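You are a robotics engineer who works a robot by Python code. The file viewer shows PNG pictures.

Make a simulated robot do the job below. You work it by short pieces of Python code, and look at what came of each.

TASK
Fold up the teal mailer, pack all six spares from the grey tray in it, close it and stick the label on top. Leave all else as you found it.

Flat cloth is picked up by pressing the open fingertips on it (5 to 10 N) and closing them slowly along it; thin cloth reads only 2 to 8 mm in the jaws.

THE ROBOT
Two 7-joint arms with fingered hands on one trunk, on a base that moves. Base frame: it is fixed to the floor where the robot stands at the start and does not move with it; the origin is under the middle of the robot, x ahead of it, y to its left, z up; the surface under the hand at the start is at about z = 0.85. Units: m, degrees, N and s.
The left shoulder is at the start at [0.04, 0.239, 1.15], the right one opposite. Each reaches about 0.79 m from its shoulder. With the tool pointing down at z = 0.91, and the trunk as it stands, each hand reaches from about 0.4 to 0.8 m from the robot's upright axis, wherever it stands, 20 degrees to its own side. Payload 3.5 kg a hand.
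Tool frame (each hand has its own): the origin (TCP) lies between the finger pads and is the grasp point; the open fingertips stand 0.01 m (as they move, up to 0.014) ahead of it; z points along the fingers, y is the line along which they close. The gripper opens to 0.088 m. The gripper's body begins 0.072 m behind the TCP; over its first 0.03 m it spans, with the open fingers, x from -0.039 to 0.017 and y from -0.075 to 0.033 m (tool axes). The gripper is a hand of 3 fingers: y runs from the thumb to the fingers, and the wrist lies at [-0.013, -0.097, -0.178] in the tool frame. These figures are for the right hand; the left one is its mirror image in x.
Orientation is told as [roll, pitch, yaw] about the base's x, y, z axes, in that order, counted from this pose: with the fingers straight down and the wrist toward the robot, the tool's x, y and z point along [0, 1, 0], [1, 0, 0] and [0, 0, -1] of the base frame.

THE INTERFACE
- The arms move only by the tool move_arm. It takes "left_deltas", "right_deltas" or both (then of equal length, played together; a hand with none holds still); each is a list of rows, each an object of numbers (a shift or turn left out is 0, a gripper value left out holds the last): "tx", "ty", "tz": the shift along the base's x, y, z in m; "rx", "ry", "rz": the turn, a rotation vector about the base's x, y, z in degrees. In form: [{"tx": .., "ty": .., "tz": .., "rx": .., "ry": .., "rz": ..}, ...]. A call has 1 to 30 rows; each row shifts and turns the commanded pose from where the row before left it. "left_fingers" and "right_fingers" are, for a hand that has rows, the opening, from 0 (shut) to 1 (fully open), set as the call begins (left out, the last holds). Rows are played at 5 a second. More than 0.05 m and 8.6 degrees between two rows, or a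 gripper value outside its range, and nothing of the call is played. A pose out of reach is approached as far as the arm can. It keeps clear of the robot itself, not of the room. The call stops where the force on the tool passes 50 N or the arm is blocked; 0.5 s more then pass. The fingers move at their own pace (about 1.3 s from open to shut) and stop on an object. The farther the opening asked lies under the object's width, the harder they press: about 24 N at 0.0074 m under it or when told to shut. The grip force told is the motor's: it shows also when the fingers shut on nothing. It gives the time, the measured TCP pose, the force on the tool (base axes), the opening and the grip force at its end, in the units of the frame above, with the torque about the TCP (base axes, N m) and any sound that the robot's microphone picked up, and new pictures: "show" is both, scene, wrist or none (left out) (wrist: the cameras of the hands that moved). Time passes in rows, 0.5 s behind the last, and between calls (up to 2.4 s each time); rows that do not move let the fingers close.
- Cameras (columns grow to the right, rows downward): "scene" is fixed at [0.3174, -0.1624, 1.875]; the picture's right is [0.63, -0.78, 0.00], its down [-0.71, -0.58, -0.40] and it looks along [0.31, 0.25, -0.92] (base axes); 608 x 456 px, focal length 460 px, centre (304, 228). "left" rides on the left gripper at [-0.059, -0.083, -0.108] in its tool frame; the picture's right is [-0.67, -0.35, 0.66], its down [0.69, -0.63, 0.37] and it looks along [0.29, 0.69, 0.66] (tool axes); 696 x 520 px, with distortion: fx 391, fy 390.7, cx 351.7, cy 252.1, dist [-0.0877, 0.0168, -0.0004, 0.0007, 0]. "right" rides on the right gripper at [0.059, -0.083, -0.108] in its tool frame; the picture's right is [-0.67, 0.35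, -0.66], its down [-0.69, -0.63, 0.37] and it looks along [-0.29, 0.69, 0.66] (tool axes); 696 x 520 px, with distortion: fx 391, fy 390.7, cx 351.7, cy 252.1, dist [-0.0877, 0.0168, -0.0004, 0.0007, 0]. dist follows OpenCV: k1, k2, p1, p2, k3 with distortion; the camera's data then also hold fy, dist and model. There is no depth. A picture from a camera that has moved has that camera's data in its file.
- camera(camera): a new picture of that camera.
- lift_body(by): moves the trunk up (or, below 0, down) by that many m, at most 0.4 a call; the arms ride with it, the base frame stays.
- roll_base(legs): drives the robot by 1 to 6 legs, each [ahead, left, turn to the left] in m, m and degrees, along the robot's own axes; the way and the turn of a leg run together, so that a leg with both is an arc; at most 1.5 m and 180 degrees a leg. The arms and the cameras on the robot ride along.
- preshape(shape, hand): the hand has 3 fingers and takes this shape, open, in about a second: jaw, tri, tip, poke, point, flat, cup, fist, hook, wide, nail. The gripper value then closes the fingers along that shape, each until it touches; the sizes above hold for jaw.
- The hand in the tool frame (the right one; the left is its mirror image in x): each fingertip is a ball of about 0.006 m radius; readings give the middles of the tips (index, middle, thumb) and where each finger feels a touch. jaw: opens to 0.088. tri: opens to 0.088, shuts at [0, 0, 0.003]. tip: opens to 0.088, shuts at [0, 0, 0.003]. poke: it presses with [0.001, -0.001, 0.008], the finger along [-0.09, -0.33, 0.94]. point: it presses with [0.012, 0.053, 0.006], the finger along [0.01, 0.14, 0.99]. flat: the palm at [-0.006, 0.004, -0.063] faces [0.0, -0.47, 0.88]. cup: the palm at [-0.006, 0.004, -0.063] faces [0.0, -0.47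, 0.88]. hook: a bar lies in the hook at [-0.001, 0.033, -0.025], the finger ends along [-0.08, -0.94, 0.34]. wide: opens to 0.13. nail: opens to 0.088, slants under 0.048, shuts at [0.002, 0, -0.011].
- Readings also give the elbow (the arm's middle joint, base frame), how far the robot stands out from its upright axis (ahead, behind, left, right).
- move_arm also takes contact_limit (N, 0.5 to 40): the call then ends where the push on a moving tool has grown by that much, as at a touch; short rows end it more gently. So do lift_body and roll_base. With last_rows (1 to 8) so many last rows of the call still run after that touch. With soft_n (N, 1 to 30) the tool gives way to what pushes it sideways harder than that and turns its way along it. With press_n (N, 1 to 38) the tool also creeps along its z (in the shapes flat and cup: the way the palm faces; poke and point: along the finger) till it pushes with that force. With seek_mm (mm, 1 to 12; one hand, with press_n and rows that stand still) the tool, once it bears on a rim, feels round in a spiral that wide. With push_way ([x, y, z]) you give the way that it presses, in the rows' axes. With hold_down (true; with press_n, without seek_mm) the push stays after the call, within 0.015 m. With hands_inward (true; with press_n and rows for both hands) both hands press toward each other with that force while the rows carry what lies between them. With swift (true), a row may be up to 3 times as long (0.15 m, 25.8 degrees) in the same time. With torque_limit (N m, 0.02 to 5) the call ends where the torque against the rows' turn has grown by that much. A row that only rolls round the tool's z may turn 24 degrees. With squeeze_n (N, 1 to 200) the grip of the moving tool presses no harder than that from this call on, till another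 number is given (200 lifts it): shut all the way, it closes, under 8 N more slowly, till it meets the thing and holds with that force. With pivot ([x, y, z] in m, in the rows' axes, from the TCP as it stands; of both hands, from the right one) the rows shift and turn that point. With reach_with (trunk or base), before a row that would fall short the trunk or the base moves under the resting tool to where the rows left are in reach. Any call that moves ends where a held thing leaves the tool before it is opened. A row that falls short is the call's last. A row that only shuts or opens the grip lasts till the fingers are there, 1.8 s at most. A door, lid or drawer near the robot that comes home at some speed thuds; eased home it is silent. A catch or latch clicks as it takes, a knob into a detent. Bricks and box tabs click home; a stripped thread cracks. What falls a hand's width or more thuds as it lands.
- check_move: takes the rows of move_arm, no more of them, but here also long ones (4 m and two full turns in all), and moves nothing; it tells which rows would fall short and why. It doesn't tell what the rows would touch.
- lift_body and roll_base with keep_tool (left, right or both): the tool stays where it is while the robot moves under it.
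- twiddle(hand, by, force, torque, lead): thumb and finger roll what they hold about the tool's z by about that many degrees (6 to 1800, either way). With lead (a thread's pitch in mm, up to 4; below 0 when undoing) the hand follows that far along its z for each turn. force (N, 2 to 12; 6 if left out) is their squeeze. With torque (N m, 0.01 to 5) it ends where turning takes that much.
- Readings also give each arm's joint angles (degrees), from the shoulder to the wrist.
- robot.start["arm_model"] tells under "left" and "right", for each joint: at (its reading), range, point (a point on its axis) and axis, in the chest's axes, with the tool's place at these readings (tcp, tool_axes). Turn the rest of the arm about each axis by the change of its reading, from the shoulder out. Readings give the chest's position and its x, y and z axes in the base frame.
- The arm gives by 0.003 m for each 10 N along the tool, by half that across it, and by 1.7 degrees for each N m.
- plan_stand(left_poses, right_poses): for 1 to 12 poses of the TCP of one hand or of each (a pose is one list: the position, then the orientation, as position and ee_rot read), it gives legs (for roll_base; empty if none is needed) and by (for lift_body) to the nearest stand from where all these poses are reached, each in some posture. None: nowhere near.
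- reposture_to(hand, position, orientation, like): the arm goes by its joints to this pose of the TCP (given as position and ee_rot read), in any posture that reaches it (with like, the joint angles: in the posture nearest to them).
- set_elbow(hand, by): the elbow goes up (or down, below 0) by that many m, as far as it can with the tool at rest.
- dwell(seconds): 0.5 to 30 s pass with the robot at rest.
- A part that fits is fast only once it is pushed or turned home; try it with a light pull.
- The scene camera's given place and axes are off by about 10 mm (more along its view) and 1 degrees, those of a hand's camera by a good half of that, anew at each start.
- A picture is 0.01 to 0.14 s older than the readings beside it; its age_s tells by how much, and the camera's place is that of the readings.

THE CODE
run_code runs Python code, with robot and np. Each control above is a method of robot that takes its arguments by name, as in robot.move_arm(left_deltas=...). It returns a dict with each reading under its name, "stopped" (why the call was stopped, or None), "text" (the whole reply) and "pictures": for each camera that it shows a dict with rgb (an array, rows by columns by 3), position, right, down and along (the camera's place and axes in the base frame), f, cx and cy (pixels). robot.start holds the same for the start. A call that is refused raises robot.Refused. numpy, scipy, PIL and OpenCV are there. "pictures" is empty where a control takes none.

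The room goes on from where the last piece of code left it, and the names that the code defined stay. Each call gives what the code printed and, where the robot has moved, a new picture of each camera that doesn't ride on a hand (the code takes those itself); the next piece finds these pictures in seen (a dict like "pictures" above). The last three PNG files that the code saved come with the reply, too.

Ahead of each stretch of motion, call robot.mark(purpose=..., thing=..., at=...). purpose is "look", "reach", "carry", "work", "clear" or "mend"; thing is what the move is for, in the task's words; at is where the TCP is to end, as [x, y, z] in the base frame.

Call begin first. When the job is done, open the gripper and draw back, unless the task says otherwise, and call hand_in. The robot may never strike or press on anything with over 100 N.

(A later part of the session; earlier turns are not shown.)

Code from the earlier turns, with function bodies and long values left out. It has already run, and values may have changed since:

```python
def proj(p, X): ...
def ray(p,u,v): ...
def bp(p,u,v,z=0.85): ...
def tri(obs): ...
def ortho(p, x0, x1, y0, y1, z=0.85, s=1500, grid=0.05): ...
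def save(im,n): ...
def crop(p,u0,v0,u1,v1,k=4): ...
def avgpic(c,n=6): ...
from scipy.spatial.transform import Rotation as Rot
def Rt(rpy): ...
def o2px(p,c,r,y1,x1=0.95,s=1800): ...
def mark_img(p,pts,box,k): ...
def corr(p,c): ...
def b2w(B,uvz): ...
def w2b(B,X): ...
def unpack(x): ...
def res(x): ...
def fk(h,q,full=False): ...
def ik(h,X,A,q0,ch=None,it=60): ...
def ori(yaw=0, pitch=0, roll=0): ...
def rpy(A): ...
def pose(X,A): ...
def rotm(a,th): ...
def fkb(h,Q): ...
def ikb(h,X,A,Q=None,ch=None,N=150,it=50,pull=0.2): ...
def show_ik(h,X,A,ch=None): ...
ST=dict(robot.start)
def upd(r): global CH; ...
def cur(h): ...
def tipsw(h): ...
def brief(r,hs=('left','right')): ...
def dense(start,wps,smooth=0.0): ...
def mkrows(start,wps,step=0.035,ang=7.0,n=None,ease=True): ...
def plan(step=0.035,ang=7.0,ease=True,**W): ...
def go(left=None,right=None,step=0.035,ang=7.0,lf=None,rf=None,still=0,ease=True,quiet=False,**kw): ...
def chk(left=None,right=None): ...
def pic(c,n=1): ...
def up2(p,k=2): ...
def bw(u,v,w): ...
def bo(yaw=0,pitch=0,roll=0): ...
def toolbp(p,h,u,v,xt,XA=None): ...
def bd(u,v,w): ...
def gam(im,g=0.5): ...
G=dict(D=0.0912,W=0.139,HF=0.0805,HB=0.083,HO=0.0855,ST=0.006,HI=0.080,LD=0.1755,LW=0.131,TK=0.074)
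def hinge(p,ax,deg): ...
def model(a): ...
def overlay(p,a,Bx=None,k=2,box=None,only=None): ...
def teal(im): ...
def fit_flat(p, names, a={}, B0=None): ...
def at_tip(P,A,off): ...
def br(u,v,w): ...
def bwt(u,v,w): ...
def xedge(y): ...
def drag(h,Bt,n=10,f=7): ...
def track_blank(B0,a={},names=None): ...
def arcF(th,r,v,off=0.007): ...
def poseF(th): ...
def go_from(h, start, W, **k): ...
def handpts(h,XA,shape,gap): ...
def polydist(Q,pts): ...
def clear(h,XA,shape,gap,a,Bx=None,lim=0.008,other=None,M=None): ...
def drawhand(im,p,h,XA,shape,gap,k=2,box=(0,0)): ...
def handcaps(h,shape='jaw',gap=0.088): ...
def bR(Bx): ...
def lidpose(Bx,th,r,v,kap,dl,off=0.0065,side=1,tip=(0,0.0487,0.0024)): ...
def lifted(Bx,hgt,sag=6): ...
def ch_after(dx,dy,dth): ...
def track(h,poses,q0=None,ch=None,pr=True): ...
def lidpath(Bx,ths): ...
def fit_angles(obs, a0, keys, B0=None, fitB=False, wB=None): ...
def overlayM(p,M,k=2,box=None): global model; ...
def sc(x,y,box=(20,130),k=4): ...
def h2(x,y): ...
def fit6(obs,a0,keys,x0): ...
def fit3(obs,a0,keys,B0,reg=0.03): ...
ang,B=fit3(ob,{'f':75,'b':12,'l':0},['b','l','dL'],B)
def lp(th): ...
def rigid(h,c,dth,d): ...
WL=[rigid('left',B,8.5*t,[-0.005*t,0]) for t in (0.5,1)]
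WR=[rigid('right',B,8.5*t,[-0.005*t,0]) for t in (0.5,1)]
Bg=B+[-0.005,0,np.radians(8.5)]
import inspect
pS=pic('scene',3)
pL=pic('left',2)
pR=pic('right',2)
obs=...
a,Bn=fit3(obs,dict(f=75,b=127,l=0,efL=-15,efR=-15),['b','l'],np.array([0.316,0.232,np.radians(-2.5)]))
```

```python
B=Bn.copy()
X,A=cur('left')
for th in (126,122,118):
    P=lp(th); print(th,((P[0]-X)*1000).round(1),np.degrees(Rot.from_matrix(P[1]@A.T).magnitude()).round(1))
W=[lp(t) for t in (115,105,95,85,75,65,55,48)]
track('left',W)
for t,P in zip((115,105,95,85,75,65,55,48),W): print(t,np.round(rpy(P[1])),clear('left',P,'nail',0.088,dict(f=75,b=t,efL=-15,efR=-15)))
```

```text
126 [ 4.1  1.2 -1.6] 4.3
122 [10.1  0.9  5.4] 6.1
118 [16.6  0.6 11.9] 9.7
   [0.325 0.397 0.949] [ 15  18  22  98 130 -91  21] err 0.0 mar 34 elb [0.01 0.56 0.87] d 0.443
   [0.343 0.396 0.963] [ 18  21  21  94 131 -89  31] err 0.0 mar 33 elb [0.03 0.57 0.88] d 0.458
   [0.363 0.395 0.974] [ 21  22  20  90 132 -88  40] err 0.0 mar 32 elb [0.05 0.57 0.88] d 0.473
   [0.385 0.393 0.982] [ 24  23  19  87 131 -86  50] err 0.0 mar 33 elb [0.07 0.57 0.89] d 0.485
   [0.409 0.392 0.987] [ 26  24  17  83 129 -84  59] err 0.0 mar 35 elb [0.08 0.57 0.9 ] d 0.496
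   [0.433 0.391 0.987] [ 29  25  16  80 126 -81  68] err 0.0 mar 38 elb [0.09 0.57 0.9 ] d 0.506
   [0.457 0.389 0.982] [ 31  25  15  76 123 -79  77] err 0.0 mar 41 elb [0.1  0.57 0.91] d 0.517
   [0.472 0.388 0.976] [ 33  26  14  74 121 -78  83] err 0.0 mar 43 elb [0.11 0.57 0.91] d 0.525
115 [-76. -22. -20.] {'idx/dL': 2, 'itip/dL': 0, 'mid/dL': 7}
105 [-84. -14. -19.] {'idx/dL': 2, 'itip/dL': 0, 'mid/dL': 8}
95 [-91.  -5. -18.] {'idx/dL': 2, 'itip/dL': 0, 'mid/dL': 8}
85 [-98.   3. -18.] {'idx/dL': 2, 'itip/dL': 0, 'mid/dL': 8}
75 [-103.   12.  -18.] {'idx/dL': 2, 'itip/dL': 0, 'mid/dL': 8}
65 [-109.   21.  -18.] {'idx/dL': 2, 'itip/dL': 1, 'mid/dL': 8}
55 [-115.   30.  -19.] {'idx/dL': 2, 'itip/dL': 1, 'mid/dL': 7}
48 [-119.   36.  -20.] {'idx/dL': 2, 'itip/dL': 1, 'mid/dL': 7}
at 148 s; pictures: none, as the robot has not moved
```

```python
def lp2(th): return lidpose(B,th,0.125,0.153,np.interp(th,[60,125],[-20,-12]),np.interp(th,[60,122],[-10,-16]),off=0.005)
ths=(115,105,95,85,75,65,56)
W=[lp2(t) for t in ths]
track('left',W)
for t,P in zip(ths,W): print(t,np.round(rpy(P[1])),clear('left',P,'nail',0.088,dict(f=75,b=t,efL=-15,efR=-15)))
robot.mark(purpose='work',thing='back wall of the teal mailer',at=[float(x) for x in W[-1][0]])
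r=go(left=W,step=0.022,ang=7,still=2)
brief(r,['right']); print(ST['left_touch'],ST.get('left_mean force'))
pS=pic('scene',3); pL=pic('left',2); pR=pic('right',2)
a=dict(f=75,b=56,efL=-15,efR=-15)
save(overlay(pS,a,B,4,(20,130,340,456)),'s.png'); save(overlay(pR,a,B,2),'r.png'); save(overlay(pL,a,B,2),'l.png')
```

```text
[0.324 0.397 0.95 ] [ 13  19  22 103 123 -87  23] err 0.0 mar 41 elb [0.01 0.57 0.87] d 0.424
   [0.342 0.395 0.964] [ 16  25  19 103 119 -85  37] err 0.0 mar 41 elb [0.03 0.59 0.88] d 0.427
   [0.363 0.393 0.976] [ 20  30  16 101 117 -84  49] err 0.0 mar 43 elb [0.05 0.61 0.9 ] d 0.437
   [0.385 0.391 0.983] [ 25  35  12  96 117 -85  60] err 0.0 mar 47 elb [0.08 0.62 0.92] d 0.455
   [0.408 0.389 0.986] [ 31  39   7  90 118 -88  70] err 0.0 mar 46 elb [0.11 0.62 0.95] d 0.478
   [0.431 0.387 0.986] [ 38  42   2  81 121 -92  77] err 0.0 mar 43 elb [0.14 0.62 0.97] d 0.507
   [0.452 0.385 0.981] [ 45  42  -2  71 124 -98  83] err 0.0 mar 40 elb [0.16 0.61 0.99] d 0.538
115 [-71. -21. -19.] {'idx/dL': 0, 'itip/dL': 0, 'mid/dL': 7}
105 [-72. -11. -17.] {'idx/dL': 0, 'itip/dL': 0, 'palm/dL': 8, 'mid/dL': 7}
95 [-74.  -1. -16.] {'idx/dL': -2, 'itip/dL': 0, 'palm/dL': 7, 'mid/dL': 7}
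85 [-74.   8. -15.] {'idx/dL': -3, 'itip/dL': 0, 'palm/dL': 6, 'mid/dL': 7}
75 [-75.  18. -15.] {'idx/dL': -4, 'itip/dL': 0, 'palm/dL': 5, 'mid/dL': 7}
65 [-76.  28. -14.] {'idx/dL': -5, 'itip/dL': 1, 'palm/dL': 4, 'mid/dL': 8}
56 [-77.  37. -15.] {'idx/dL': -5, 'itip/dL': 1, 'palm/dL': 4, 'mid/dL': 8}
t 151.0 stopped: None
  left [0.4518, 0.385, 0.9819] [-77.1, 36.8, -15.2] F [-0.8, 0.7, -1.9] gap 0.0784 grip 0.1 q [44, 45, -6, 73, 126, -94, 82]
  | left_mean force: [-0.02, 1.32, -1.69]
  | left_touch: [-, [0.0054, 0.0217, -0.0223], -]
  | right_mean force: [0.16, 0.06, 12.83]
  | right_touch: [[-0.001, 0.0507, 0.0051], -, [-0.0036, -0.053, 0.0033]]
  | left joints allow a turn about the tool's z of: [90.0, -70.0]
   miss left [-0.1  0.1  0.4] 0.2
t 151.0 stopped: None
  right [0.3141, 0.2549, 0.8581] [20.0, -0.2, 3.2] F [0.0, -0.1, 12.2] gap 0.0822 grip 0.0 q [61, 23, -61, 102, 52, -83, 101]
  | left_mean force: [-0.02, 1.32, -1.69]
  | left_touch: [-, [0.0054, 0.0217, -0.0223], -]
  | right_mean force: [0.16, 0.06, 12.83]
  | right_touch: [[-0.001, 0.0507, 0.0051], -, [-0.0036, -0.053, 0.0033]]
  | left joints allow a turn about the tool's z of: [90.0, -70.0]
[None, [0.0054, 0.0217, -0.0223], None] [-0.02, 1.32, -1.69]
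at 151 s; pictures: scene, s.png, r.png, l.png
```

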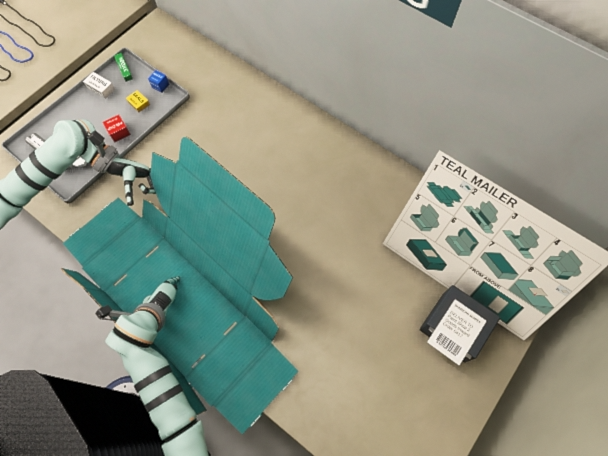

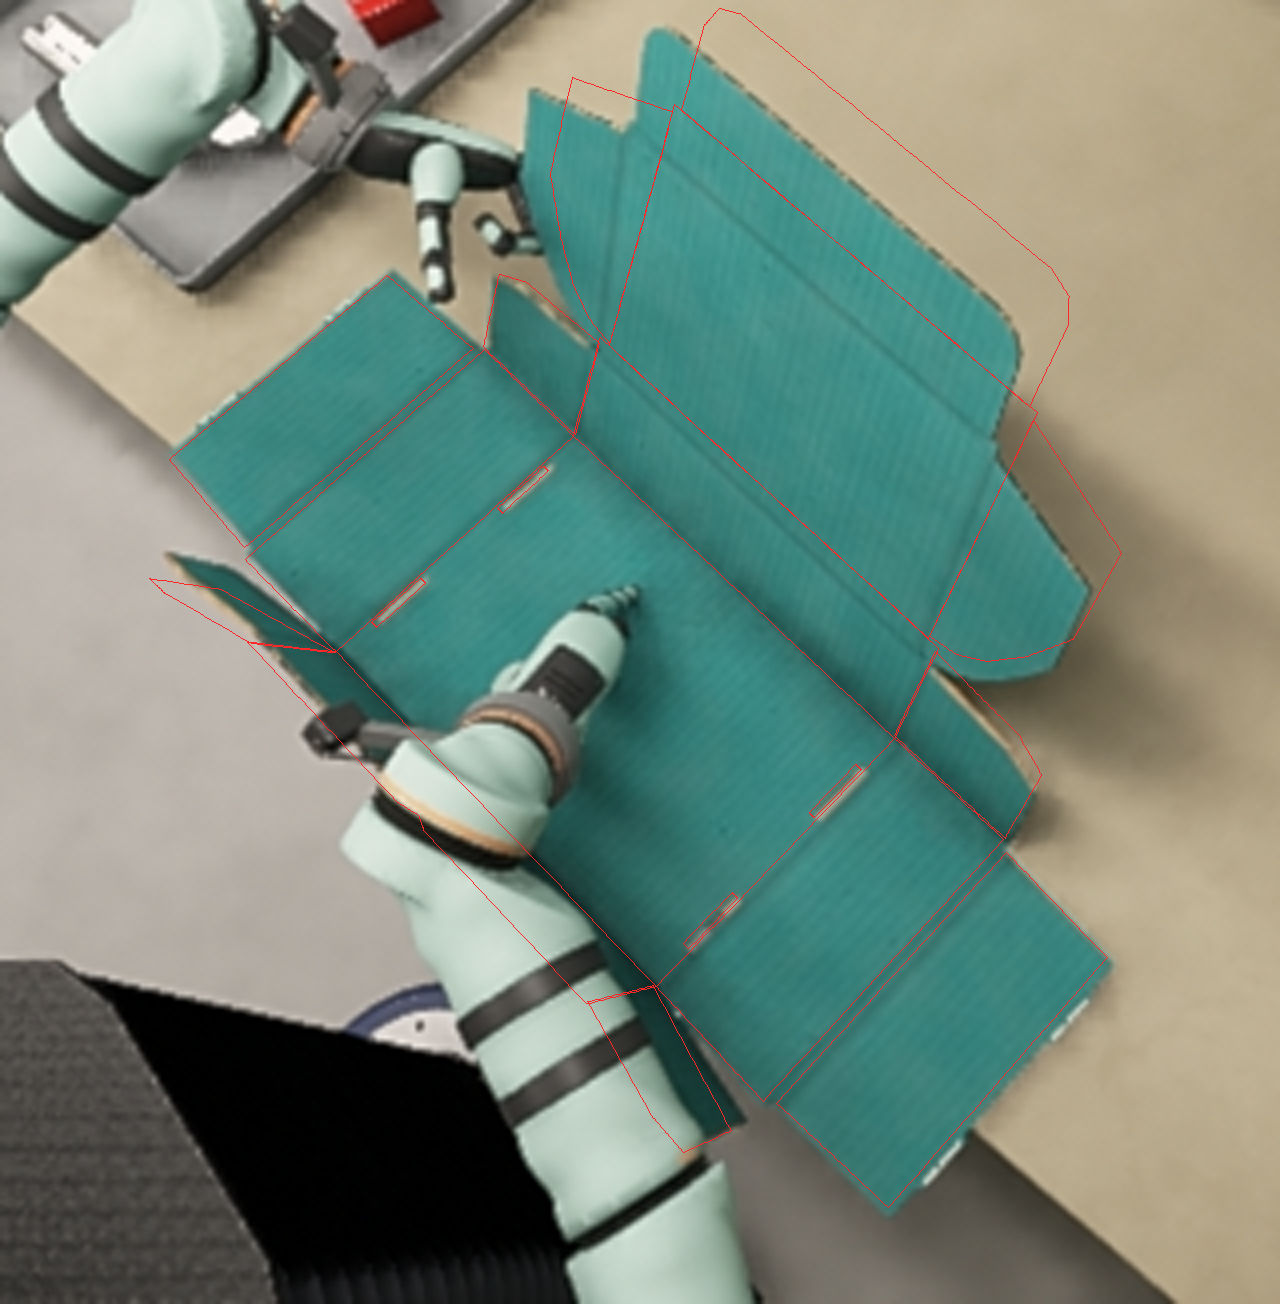

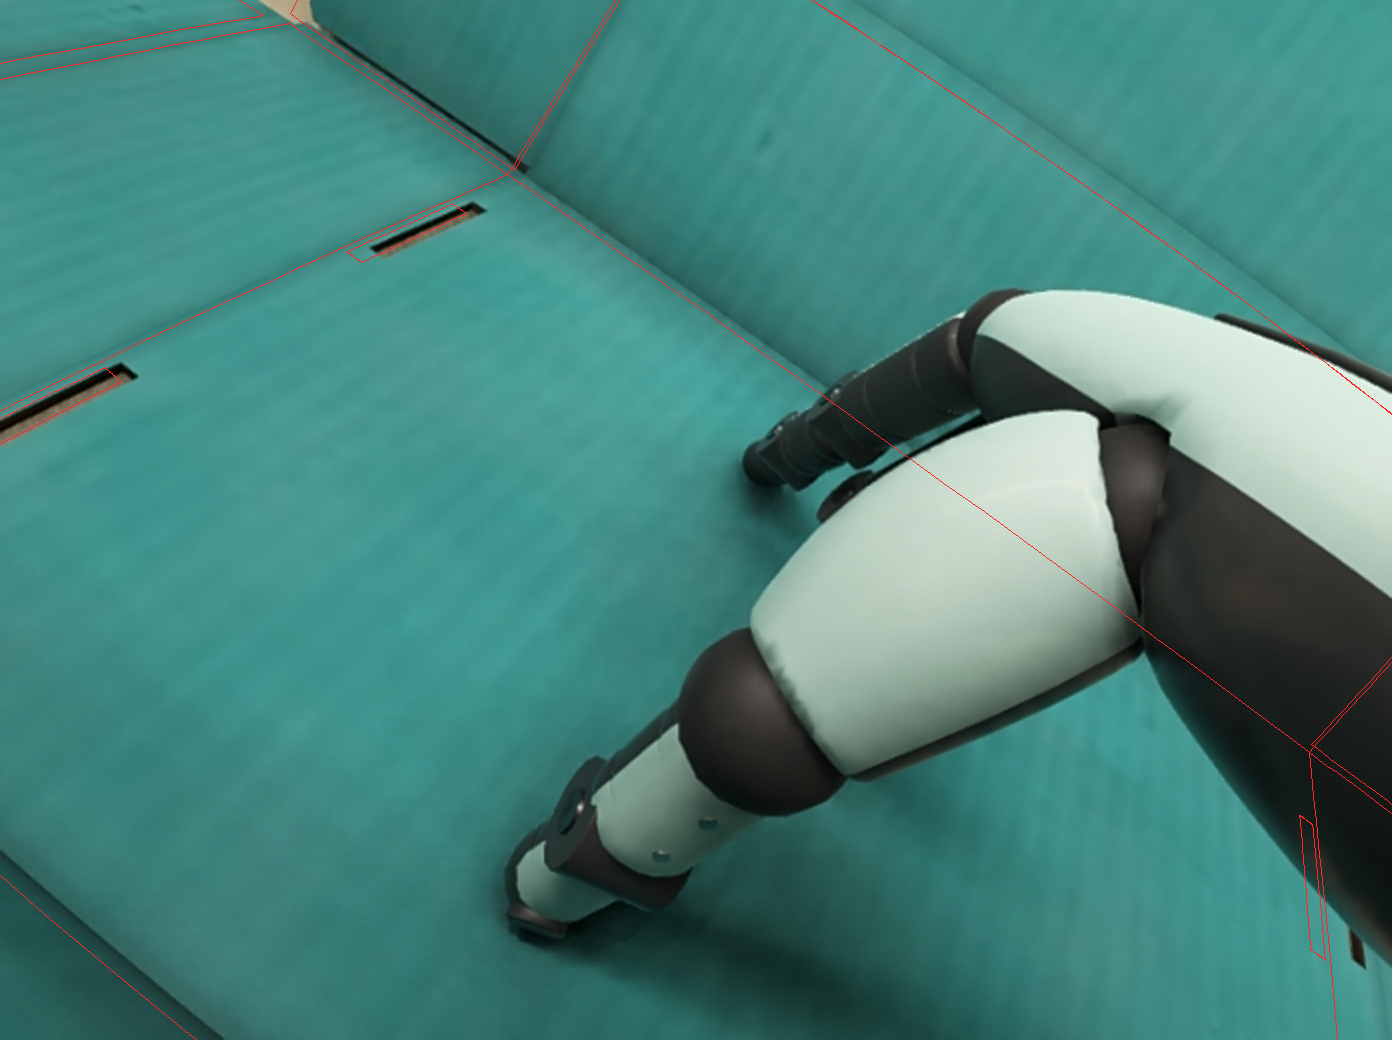

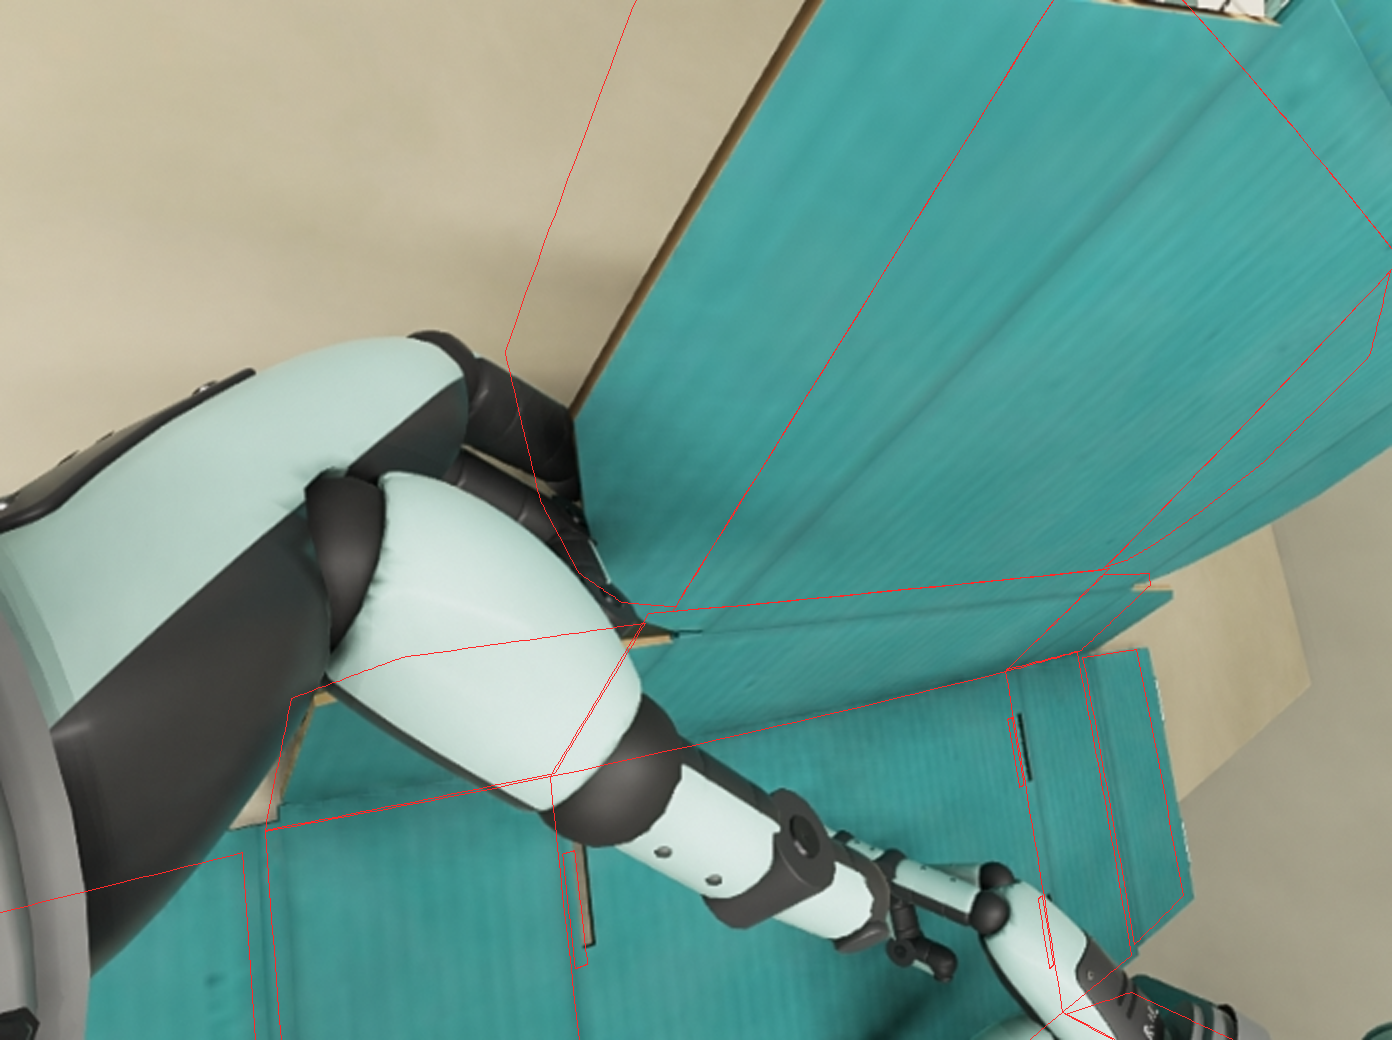

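```python
obs=[(pS,'iL',2,sc(392,270)),(pS,'iL',1,sc(171,459)),(pS,'iR',2,sc(1111,962)),(pS,'iR',1,sc(888,1217)),(pS,'lid',2,sc(628,133)),(pS,'lid',1,sc(997,441)),(pS,'dL',5,sc(532,88)),(pS,'dR',5,sc(1091,590)),(pS,'ebL',2,sc(497,275)),(pS,'efL',2,sc(166,552)),
(pR,'slot1L',1,h2(474,203)),(pR,'slot1L',0,h2(376,249)),(pR,'slot0L',1,h2(126,366)),(pL,'iR',2,h2(1148,648)),(pL,'iR',1,h2(1195,897))]
obs=[o for o in obs if not o[1].startswith('slot')]
a,Bn=fit3(obs,dict(f=75,b=62,l=0,efL=-5,efR=-15),['b','l','efL'],B)
save(overlay(pS,a,Bn,4,(20,130,340,456)),'s.png'); save(overlay(pR,a,Bn,2),'r.png')
print(w2b(Bn,tipsw('right')), w2b(Bn,tipsw('left')))
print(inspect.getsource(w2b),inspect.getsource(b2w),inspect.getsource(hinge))
```

```text
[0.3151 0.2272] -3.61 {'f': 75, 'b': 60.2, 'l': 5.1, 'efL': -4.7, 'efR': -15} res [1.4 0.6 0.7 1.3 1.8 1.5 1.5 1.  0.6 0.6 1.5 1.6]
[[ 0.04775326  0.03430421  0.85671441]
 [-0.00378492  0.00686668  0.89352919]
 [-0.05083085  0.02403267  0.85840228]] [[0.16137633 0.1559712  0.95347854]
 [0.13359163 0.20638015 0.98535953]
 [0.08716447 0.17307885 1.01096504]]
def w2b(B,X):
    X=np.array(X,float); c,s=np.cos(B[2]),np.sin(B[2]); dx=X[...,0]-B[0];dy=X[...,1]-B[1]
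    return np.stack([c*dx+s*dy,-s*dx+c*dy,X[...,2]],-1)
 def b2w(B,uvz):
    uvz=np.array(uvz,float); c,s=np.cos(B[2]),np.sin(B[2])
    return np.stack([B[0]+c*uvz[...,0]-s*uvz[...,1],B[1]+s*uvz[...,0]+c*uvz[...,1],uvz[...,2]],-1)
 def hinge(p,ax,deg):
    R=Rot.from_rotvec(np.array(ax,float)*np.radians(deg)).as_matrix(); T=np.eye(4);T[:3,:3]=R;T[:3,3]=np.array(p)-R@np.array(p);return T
at 151 s; pictures: s.png, r.png
```

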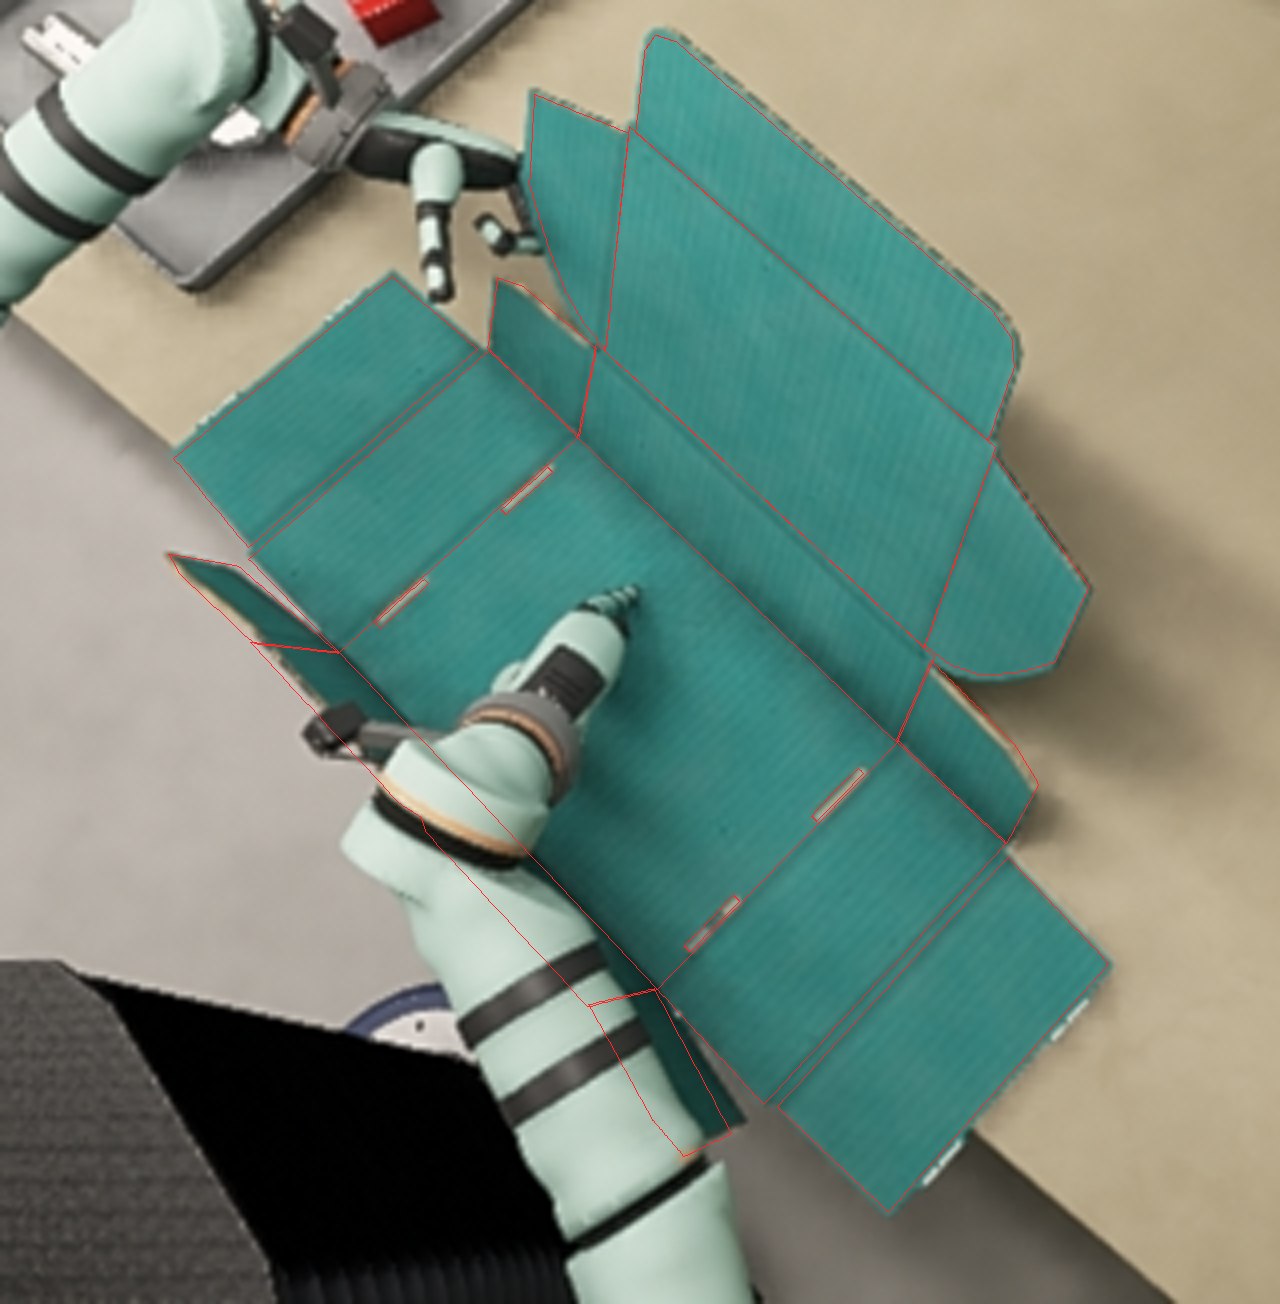

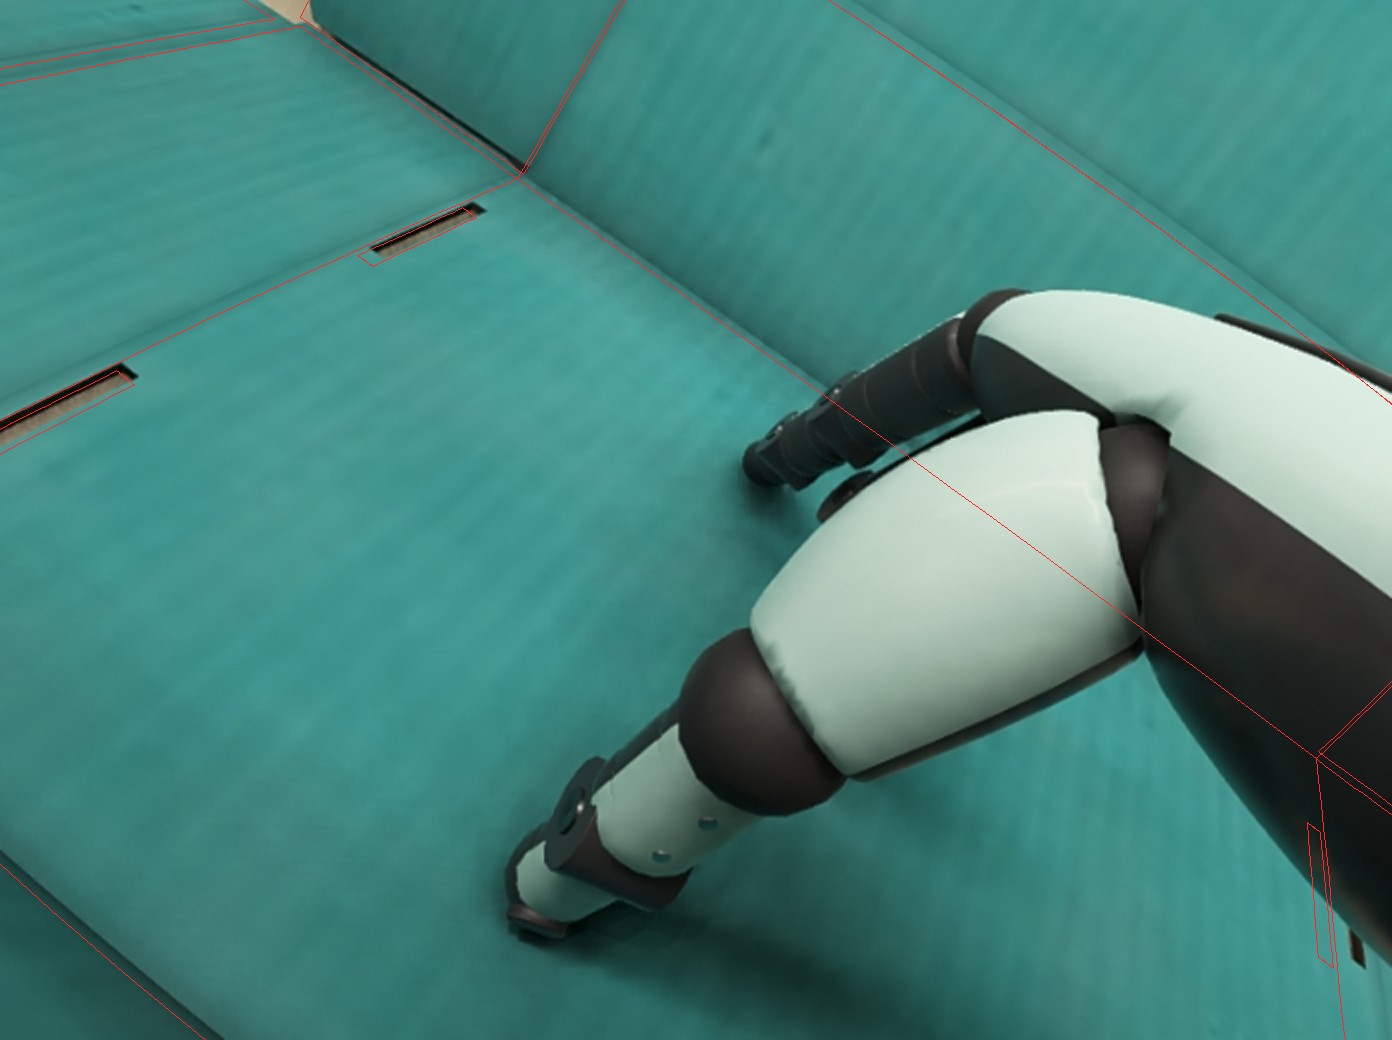

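```python
B=Bn.copy()
D=G['D']
def earpt(which,s,wa,e,d,r,off):
    t=np.radians(wa); e=np.radians(e); k=1 if which=='b' else -1
    h=np.array([k*np.cos(t),0,np.sin(t)]); n=np.array([-k*np.sin(t),0,np.cos(t)]); ev=np.array([0,s,0.])
    return np.array([k*D,s*0.138,0.001])+r*h+d*(np.cos(e)*ev+np.sin(e)*n)+off*(np.sin(e)*ev-np.cos(e)*n)
FT={'left':np.array([0.002,0.0495,0.0025]),'right':np.array([-0.002,0.0495,0.0025])}
def fp(h,p,yaw,pitch,roll=0): return at_tip(bw(*p),bo(yaw,pitch,roll),FT[h])
X,A=cur('left')
A1=bo(-80,-12,0)
def slerp(A,B_,t): return Rot.from_rotvec(Rot.from_matrix(B_@A.T).as_rotvec()*t).as_matrix()@A
print('turn',np.degrees(Rot.from_matrix(A1@A.T).magnitude()))
Wex=[at_tip(bw(0.168,0.19,0.105),A,FT['left']),at_tip(bw(0.172,0.225,0.103),slerp(A,A1,0.12),FT['left']),at_tip(bw(0.172,0.25,0.085),slerp(A,A1,0.55),FT['left']),at_tip(bw(0.165,0.243,0.06),A1,FT['left'])]
a=dict(f=75,b=60,l=5,efL=-5,efR=-15)
q=track('left',Wex)
for P in mkrows(cur('left'),Wex,0.02,10)[1]: print(clear('left',P,'nail',0.088,a,lim=0.012),end=' | ')
print()
Wb=[];Ab=[]
for e in (0,25,50,75,100,125,145):
    b=58+10*np.cos(np.radians(e)); off=np.interp(e,[0,50,90,145],[0.022,0.013,0.008,0.012])
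    p=earpt('b',1,b,e,0.062,np.interp(e,[0,60],[0.055,0.042]),off); P=fp('left',p,-80,-12); Wb.append(P)
    print(e,p.round(3),clear('left',P,'jaw',0.088,dict(a,b=b,ebL=e),lim=0.012,other=('right',cur('right'),'nail',0.088)))
q=track('left',Wb,q)
Wf=[]
for e in (0,25,50,75,100,125,145):
    f=75+10*np.cos(np.radians(e)); off=np.interp(e,[0,50,90,145],[0.014,0.011,0.008,0.012])
    p=earpt('f',1,f,e,0.062,np.interp(e,[0,60],[0.05,0.045]),off); P=fp('left',p,np.interp(e,[0,145],[-72,-85]),-12); Wf.append(P)
    print(e,p.round(3),clear('left',P,'jaw',0.088,dict(a,f=f,ebL=75,efL=e),lim=0.012,other=('right',cur('right'),'nail',0.088)))
q=track('left',Wf,q)
```

```text
turn 118.16755015441693
   [0.458 0.418 0.987] [  45   45   -1   67  128 -101   81] err 0.0 mar 36 elb [0.17 0.62 1.  ] d 0.547
   [0.461 0.457 0.978] [  49   45    4   56  130 -112   65] err 0.0 mar 34 elb [0.18 0.61 1.01] d 0.57
   [0.468 0.501 0.936] [  59   42   11   35  122 -126   10] err 0.0 mar 33 elb [0.21 0.59 1.05] d 0.603
   [0.488 0.508 0.902] [  57   39   13   41  113 -124  -41] err 0.0 mar 32 elb [0.21 0.58 1.03] d 0.596
{'mid/dL': 2} | {} | {} | {} | {} | {} | {} | {} | {} | {} | {} | {} | {} | {} | {} | {} | 
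0 [0.132 0.2   0.044] {'idx/ebL': -1, 'itip/ebL': 4}
25 [0.101 0.202 0.051] {'idx/ebL': -3, 'itip/ebL': 2, 'mid/ebL': 9}
50 [0.075 0.188 0.058] {'idx/ebL': -2, 'itip/ebL': 1, 'mtip/ebL': 5, 'mid/ebL': 3}
75 [0.062 0.164 0.066] {'idx/ebL': 2, 'itip/ebL': 1, 'mtip/ebL': 0, 'mid/ebL': -1}
100 [0.062 0.136 0.071] {'idx/ebL': 6, 'itip/ebL': 2, 'mtip/ebL': -2, 'mid/ebL': -3}
125 [0.072 0.111 0.069] {'itip/ebL': 6, 'mtip/ebL': 1, 'mid/ebL': 0}
145 [0.084 0.094 0.062] {'itip/ebL': 9, 'mtip/ebL': 2, 'mid/ebL': 3}
   [0.452 0.467 0.886] [  45   36   10   63  116 -120  -32] err 0.0 mar 44 elb [0.17 0.59 0.98] d 0.555
   [0.421 0.47  0.893] [  39   38   10   75  120 -120  -26] err 0.0 mar 44 elb [0.14 0.61 0.96] d 0.525
   [0.394 0.458 0.9  ] [  34   39    8   85  122 -117  -21] err 0.0 mar 42 elb [0.13 0.62 0.95] d 0.495
   [0.38  0.435 0.908] [  33   39    6   91  121 -114  -17] err 0.0 mar 43 elb [0.12 0.62 0.95] d 0.475
   [0.379 0.407 0.913] [  34   38    3   93  118 -112  -15] err 0.0 mar 46 elb [0.13 0.61 0.95] d 0.468
   [0.386 0.382 0.911] [  37   36    1   92  115 -110  -15] err 0.0 mar 49 elb [0.14 0.6  0.95] d 0.474
   [0.397 0.364 0.905] [  39   34   -1   89  112 -108  -16] err 0.0 mar 52 elb [0.14 0.58 0.95] d 0.484
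0 [-0.11  0.2   0.05] {'mid/efL': -5, 'mtip/efL': -2}
25 [-0.081  0.199  0.05 ] {'idx/efL': 12, 'itip/efL': 12, 'mtip/efL': -5, 'mid/efL': -6}
50 [-0.058  0.186  0.052] {'idx/efL': 9, 'itip/efL': 8, 'mtip/efL': -5, 'mid/efL': -6}
75 [-0.045  0.163  0.057] {'idx/efL': 5, 'itip/efL': 3, 'mtip/efL': -4, 'mid/efL': -5}
100 [-0.044  0.136  0.062] {'idx/efL': 3, 'itip/efL': 0, 'mtip/efL': 0, 'mid/efL': -1}
125 [-0.054  0.111  0.063] {'idx/efL': 4, 'itip/efL': 0, 'mtip/efL': 7, 'mid/efL': 6}
145 [-0.067  0.094  0.06 ] {'idx/efL': 5, 'itip/efL': 0, 'mtip/efL': 11}
   [0.204 0.481 0.892] [  -7   43   21  129  121 -100  -14] err 0.0 mar 15 elb [-0.07  0.69  0.93] d 0.313
   [0.234 0.479 0.892] [  -1   46   17  123  122 -100  -16] err 0.0 mar 21 elb [-0.03  0.7   0.94] d 0.342
   [0.258 0.465 0.895] [   6   47   13  119  122 -100  -17] err 0.0 mar 25 elb [-0.    0.69  0.94] d 0.363
   [0.272 0.441 0.899] [  11   47    8  117  121 -100  -15] err 0.0 mar 27 elb [0.03 0.68 0.94] d 0.372
   [0.273 0.414 0.904] [ 15  47   3 118 119 -99 -13] err 0.0 mar 26 elb [0.04 0.68 0.94] d 0.371
   [0.263 0.39  0.905] [ 17  46   0 120 118 -98 -11] err 0.0 mar 24 elb [0.05 0.67 0.94] d 0.363
   [0.251 0.374 0.902] [ 17  45  -3 122 116 -97 -11] err 0.0 mar 22 elb [0.05 0.67 0.94] d 0.354
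at 151 s; pictures: none, as the robot has not moved
```

```python
A1=bo(-68,-10,0)
Wex=[at_tip(bw(0.166,0.19,0.104),A,FT['left']),at_tip(bw(0.168,0.222,0.10),slerp(A,A1,0.15),FT['left']),at_tip(bw(0.166,0.242,0.08),slerp(A,A1,0.58),FT['left']),at_tip(bw(0.158,0.236,0.055),A1,FT['left'])]
q=track('left',Wex)
for P in mkrows(cur('left'),Wex,0.02,10)[1]: print(clear('left',P,'nail',0.088,dict(a,b=55),lim=0.012),end=' | ')
print(clear('left',Wex[-1],'jaw',0.088,dict(a,b=55),lim=0.02))
robot.mark(purpose='reach',thing='back left ear of the teal mailer',at=[float(x) for x in Wex[-1][0]])
r=go(left=Wex,step=0.025,ang=8)
r=upd(robot.preshape(shape='jaw',hand='left')); brief(r)
pS=pic('scene',3); pL=pic('left',2); pR=pic('right',2)
save(overlay(pS,a,B,4,(20,130,340,456)),'s.png'); save(overlay(pL,a,B,2),'l.png')
```

```text
[0.456 0.418 0.986] [  45   45   -1   67  128 -101   81] err 0.0 mar 36 elb [0.16 0.62 1.  ] d 0.545
   [0.456 0.454 0.974] [  47   45    3   59  129 -111   64] err 0.0 mar 35 elb [0.17 0.62 1.01] d 0.563
   [0.458 0.49  0.933] [  50   42    9   55  119 -119   18] err 0.0 mar 37 elb [0.18 0.6  1.01] d 0.572
   [0.47  0.499 0.899] [  45   38   13   65  108 -114  -27] err 0.0 mar 46 elb [0.17 0.6  0.98] d 0.55
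{'idx/dL': 1, 'itip/dL': 1, 'mid/dL': 12} | {'idx/dL': 3, 'itip/dL': 1} | {'itip/dL': 8} | {} | {} | {} | {} | {} | {} | {} | {} | {} | {} | {} | {} | {'itip/ebL': 19}
t 156.0 stopped: None
  left [0.4721, 0.4989, 0.8986] [0.4, -10.0, -71.6] F [0.5, -0.7, 0.7] gap 0.0804 grip 0.0 q [44, 39, 10, 66, 109, -111, -28]
  | right_touch: [[-0.0014, 0.0511, 0.0051], -, [-0.0028, -0.052, 0.0039]]
  | left joints allow a turn about the tool's z of: [40.0, -200.0]
   miss left [ 1.9  0.1 -0.3] 0.4
t 156.9 stopped: None
  left [0.4718, 0.4988, 0.8988] [0.4, -10.0, -71.6] F [0.7, 0.9, -0.2] gap 0.081 grip 0.1 q [44, 39, 10, 66, 109, -111, -28]
  right [0.314, 0.2552, 0.8582] [20.1, -0.2, 3.4] F [-1.0, -0.9, 14.3] gap 0.0822 grip 0.0 q [61, 23, -61, 102, 52, -82, 101]
  | right_touch: [[-0.0012, 0.0505, 0.0052], -, [-0.0033, -0.0528, 0.0039]]
at 157 s; pictures: scene, s.png, l.png
```

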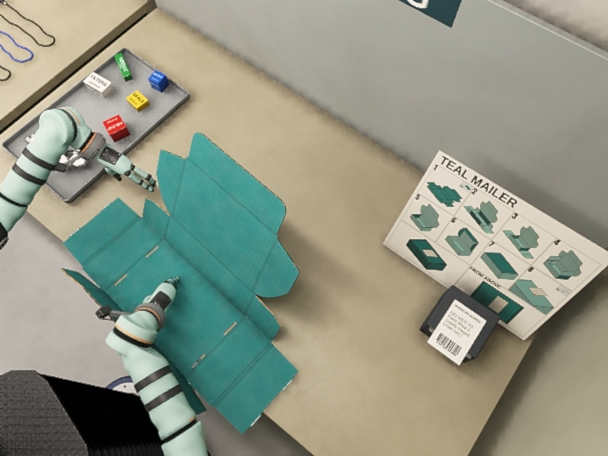

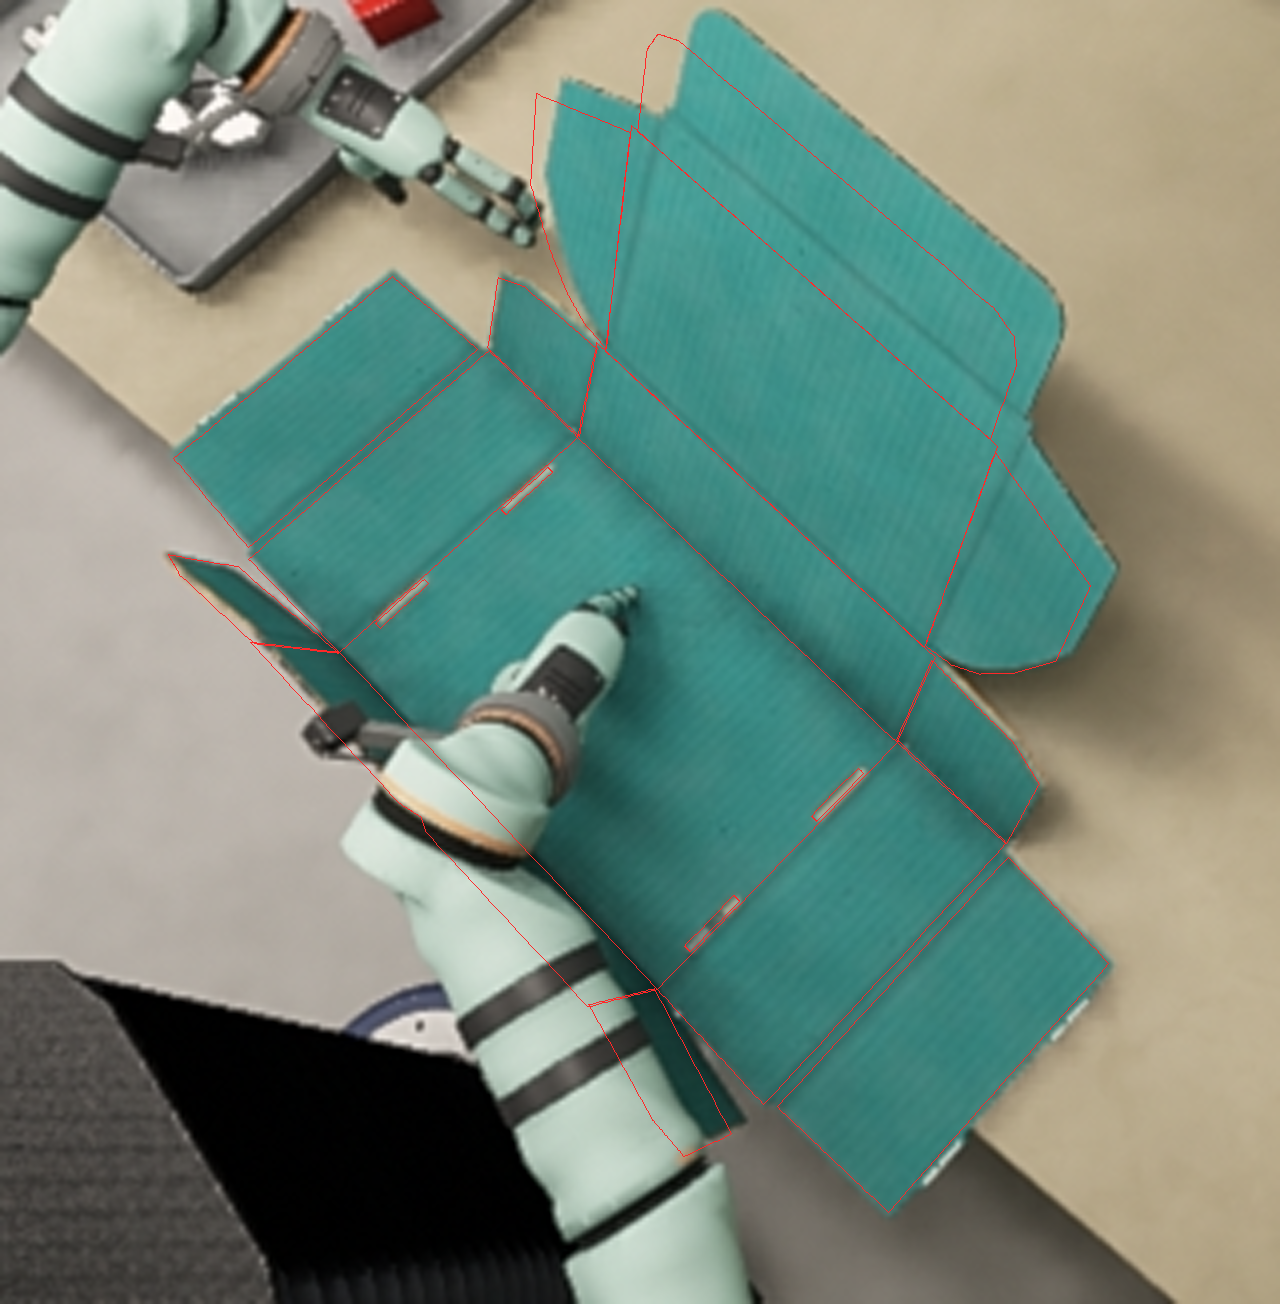

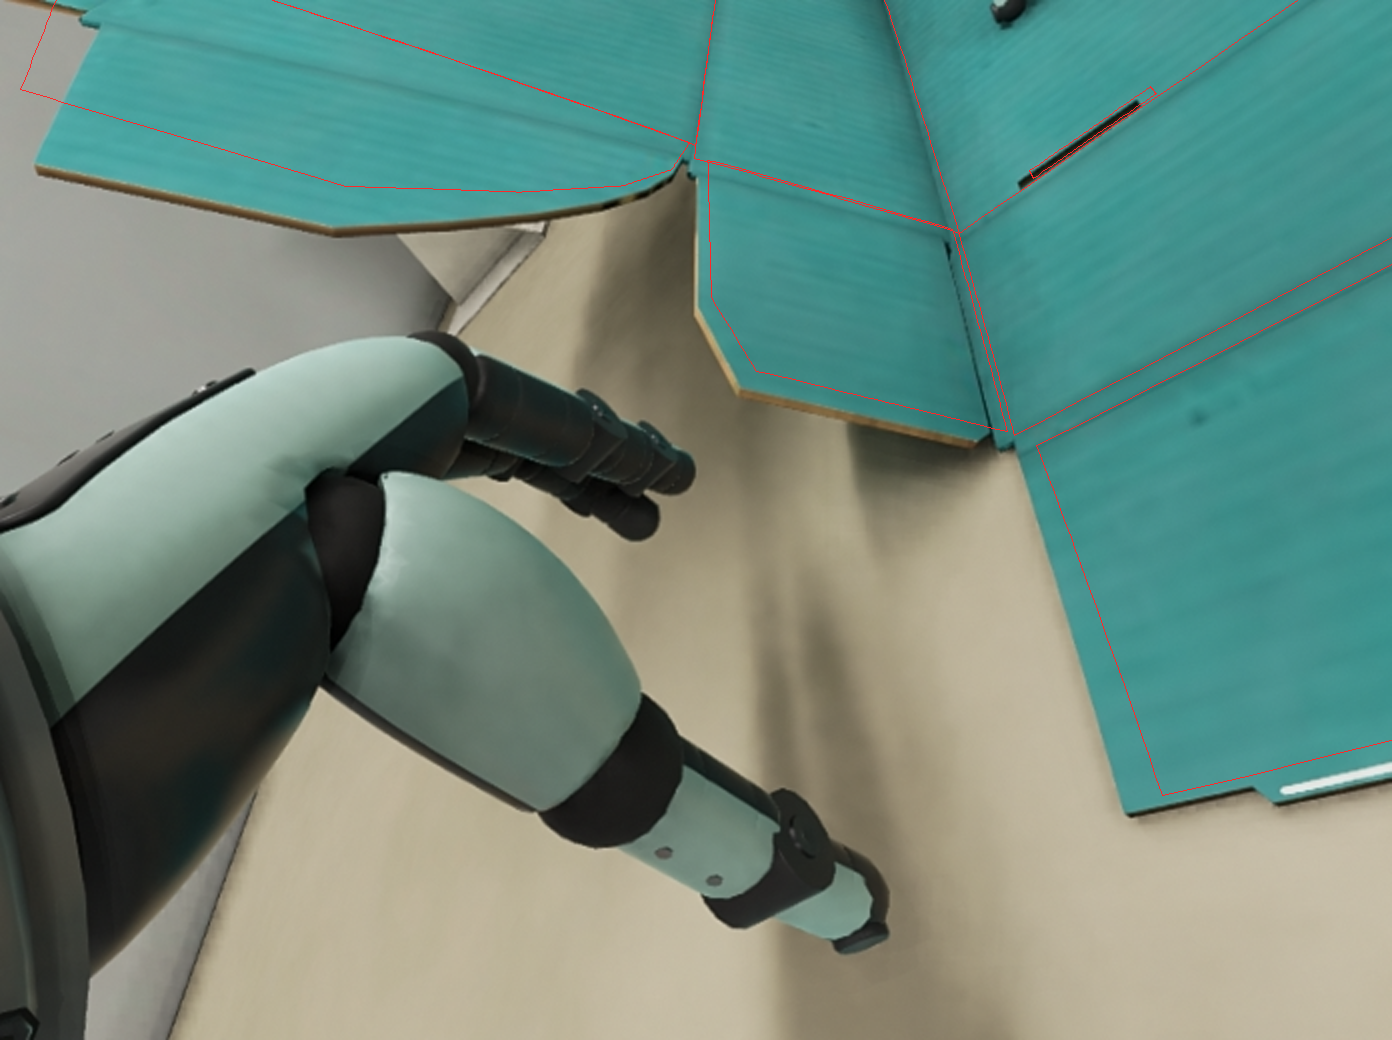

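```python
obs=[(pL,'iL',2,h2(1127,815)),(pL,'oL',2,h2(1000,449)),(pL,'ebL',2,h2(740,390)),(pL,'ebL',3,h2(697,312)),(pL,'dL',5,h2(37,166)),(pL,'dL',4,h2(335,229)),(pS,'iR',2,sc(1111,962)),(pS,'iR',1,sc(888,1217)),(pS,'iL',1,sc(171,459)),(pS,'lid',1,sc(1030,420))]
a,BL=fit3(obs,dict(f=75,b=57,l=0,efL=-5,efR=-15),['b','l'],B)
B=(B+BL)/2
Wb=[]
for e in (0,25,50,75,100,125,146):
    b=57+10*np.cos(np.radians(e)); off=np.interp(e,[0,50,90,145],[0.024,0.013,0.008,0.011])
    p=earpt('b',1,b,e,0.062,np.interp(e,[0,60],[0.055,0.042]),off); Wb.append(fp('left',p,np.interp(e,[0,145],[-68,-85]),-10))
Wb=[fp('left',(0.15,0.207,0.048),-68,-10)]+Wb
robot.mark(purpose='work',thing='back left ear of the teal mailer',at=[float(x) for x in Wb[-1][0]])
r=go(left=Wb,step=0.018,ang=8)
print(ST['left_touch'])
pS=pic('scene',3); pL=pic('left',2); pR=pic('right',2)
a2=dict(a,b=50,ebL=146)
save(overlay(pS,a2,B,4,(20,130,340,456)),'s.png'); save(overlay(pL,a2,B,2),'l.png'); save(overlay(pR,a2,B,2),'r.png')
```

```text
[0.3182 0.2283] -3.93 {'f': 75, 'b': 59.3, 'l': -0.1, 'efL': -5, 'efR': -15} res [1.2 0.5 0.7 0.1 0.7 0.6 0.5 2.4 2.  1.4]
t 160.2 stopped: None
  left [0.4042, 0.3624, 0.9051] [-0.3, -10.2, -88.7] F [0.0, 1.0, -0.5] gap 0.0814 grip 0.0 q [43, 32, -1, 84, 115, -115, -17]
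  | left_touch: [-, [0.0133, 0.0524, 0.0097], -]
  | right_touch: [[-0.0005, 0.0506, 0.0049], -, [-0.0033, -0.0537, 0.004]]
  | left joints allow a turn about the tool's z of: [70.0, -160.0]
   miss left [-1.3 -1.4 -0.2] 0.4
[None, [0.0133, 0.0524, 0.0097], None]
at 161 s; pictures: scene, s.png, l.png, r.png
```

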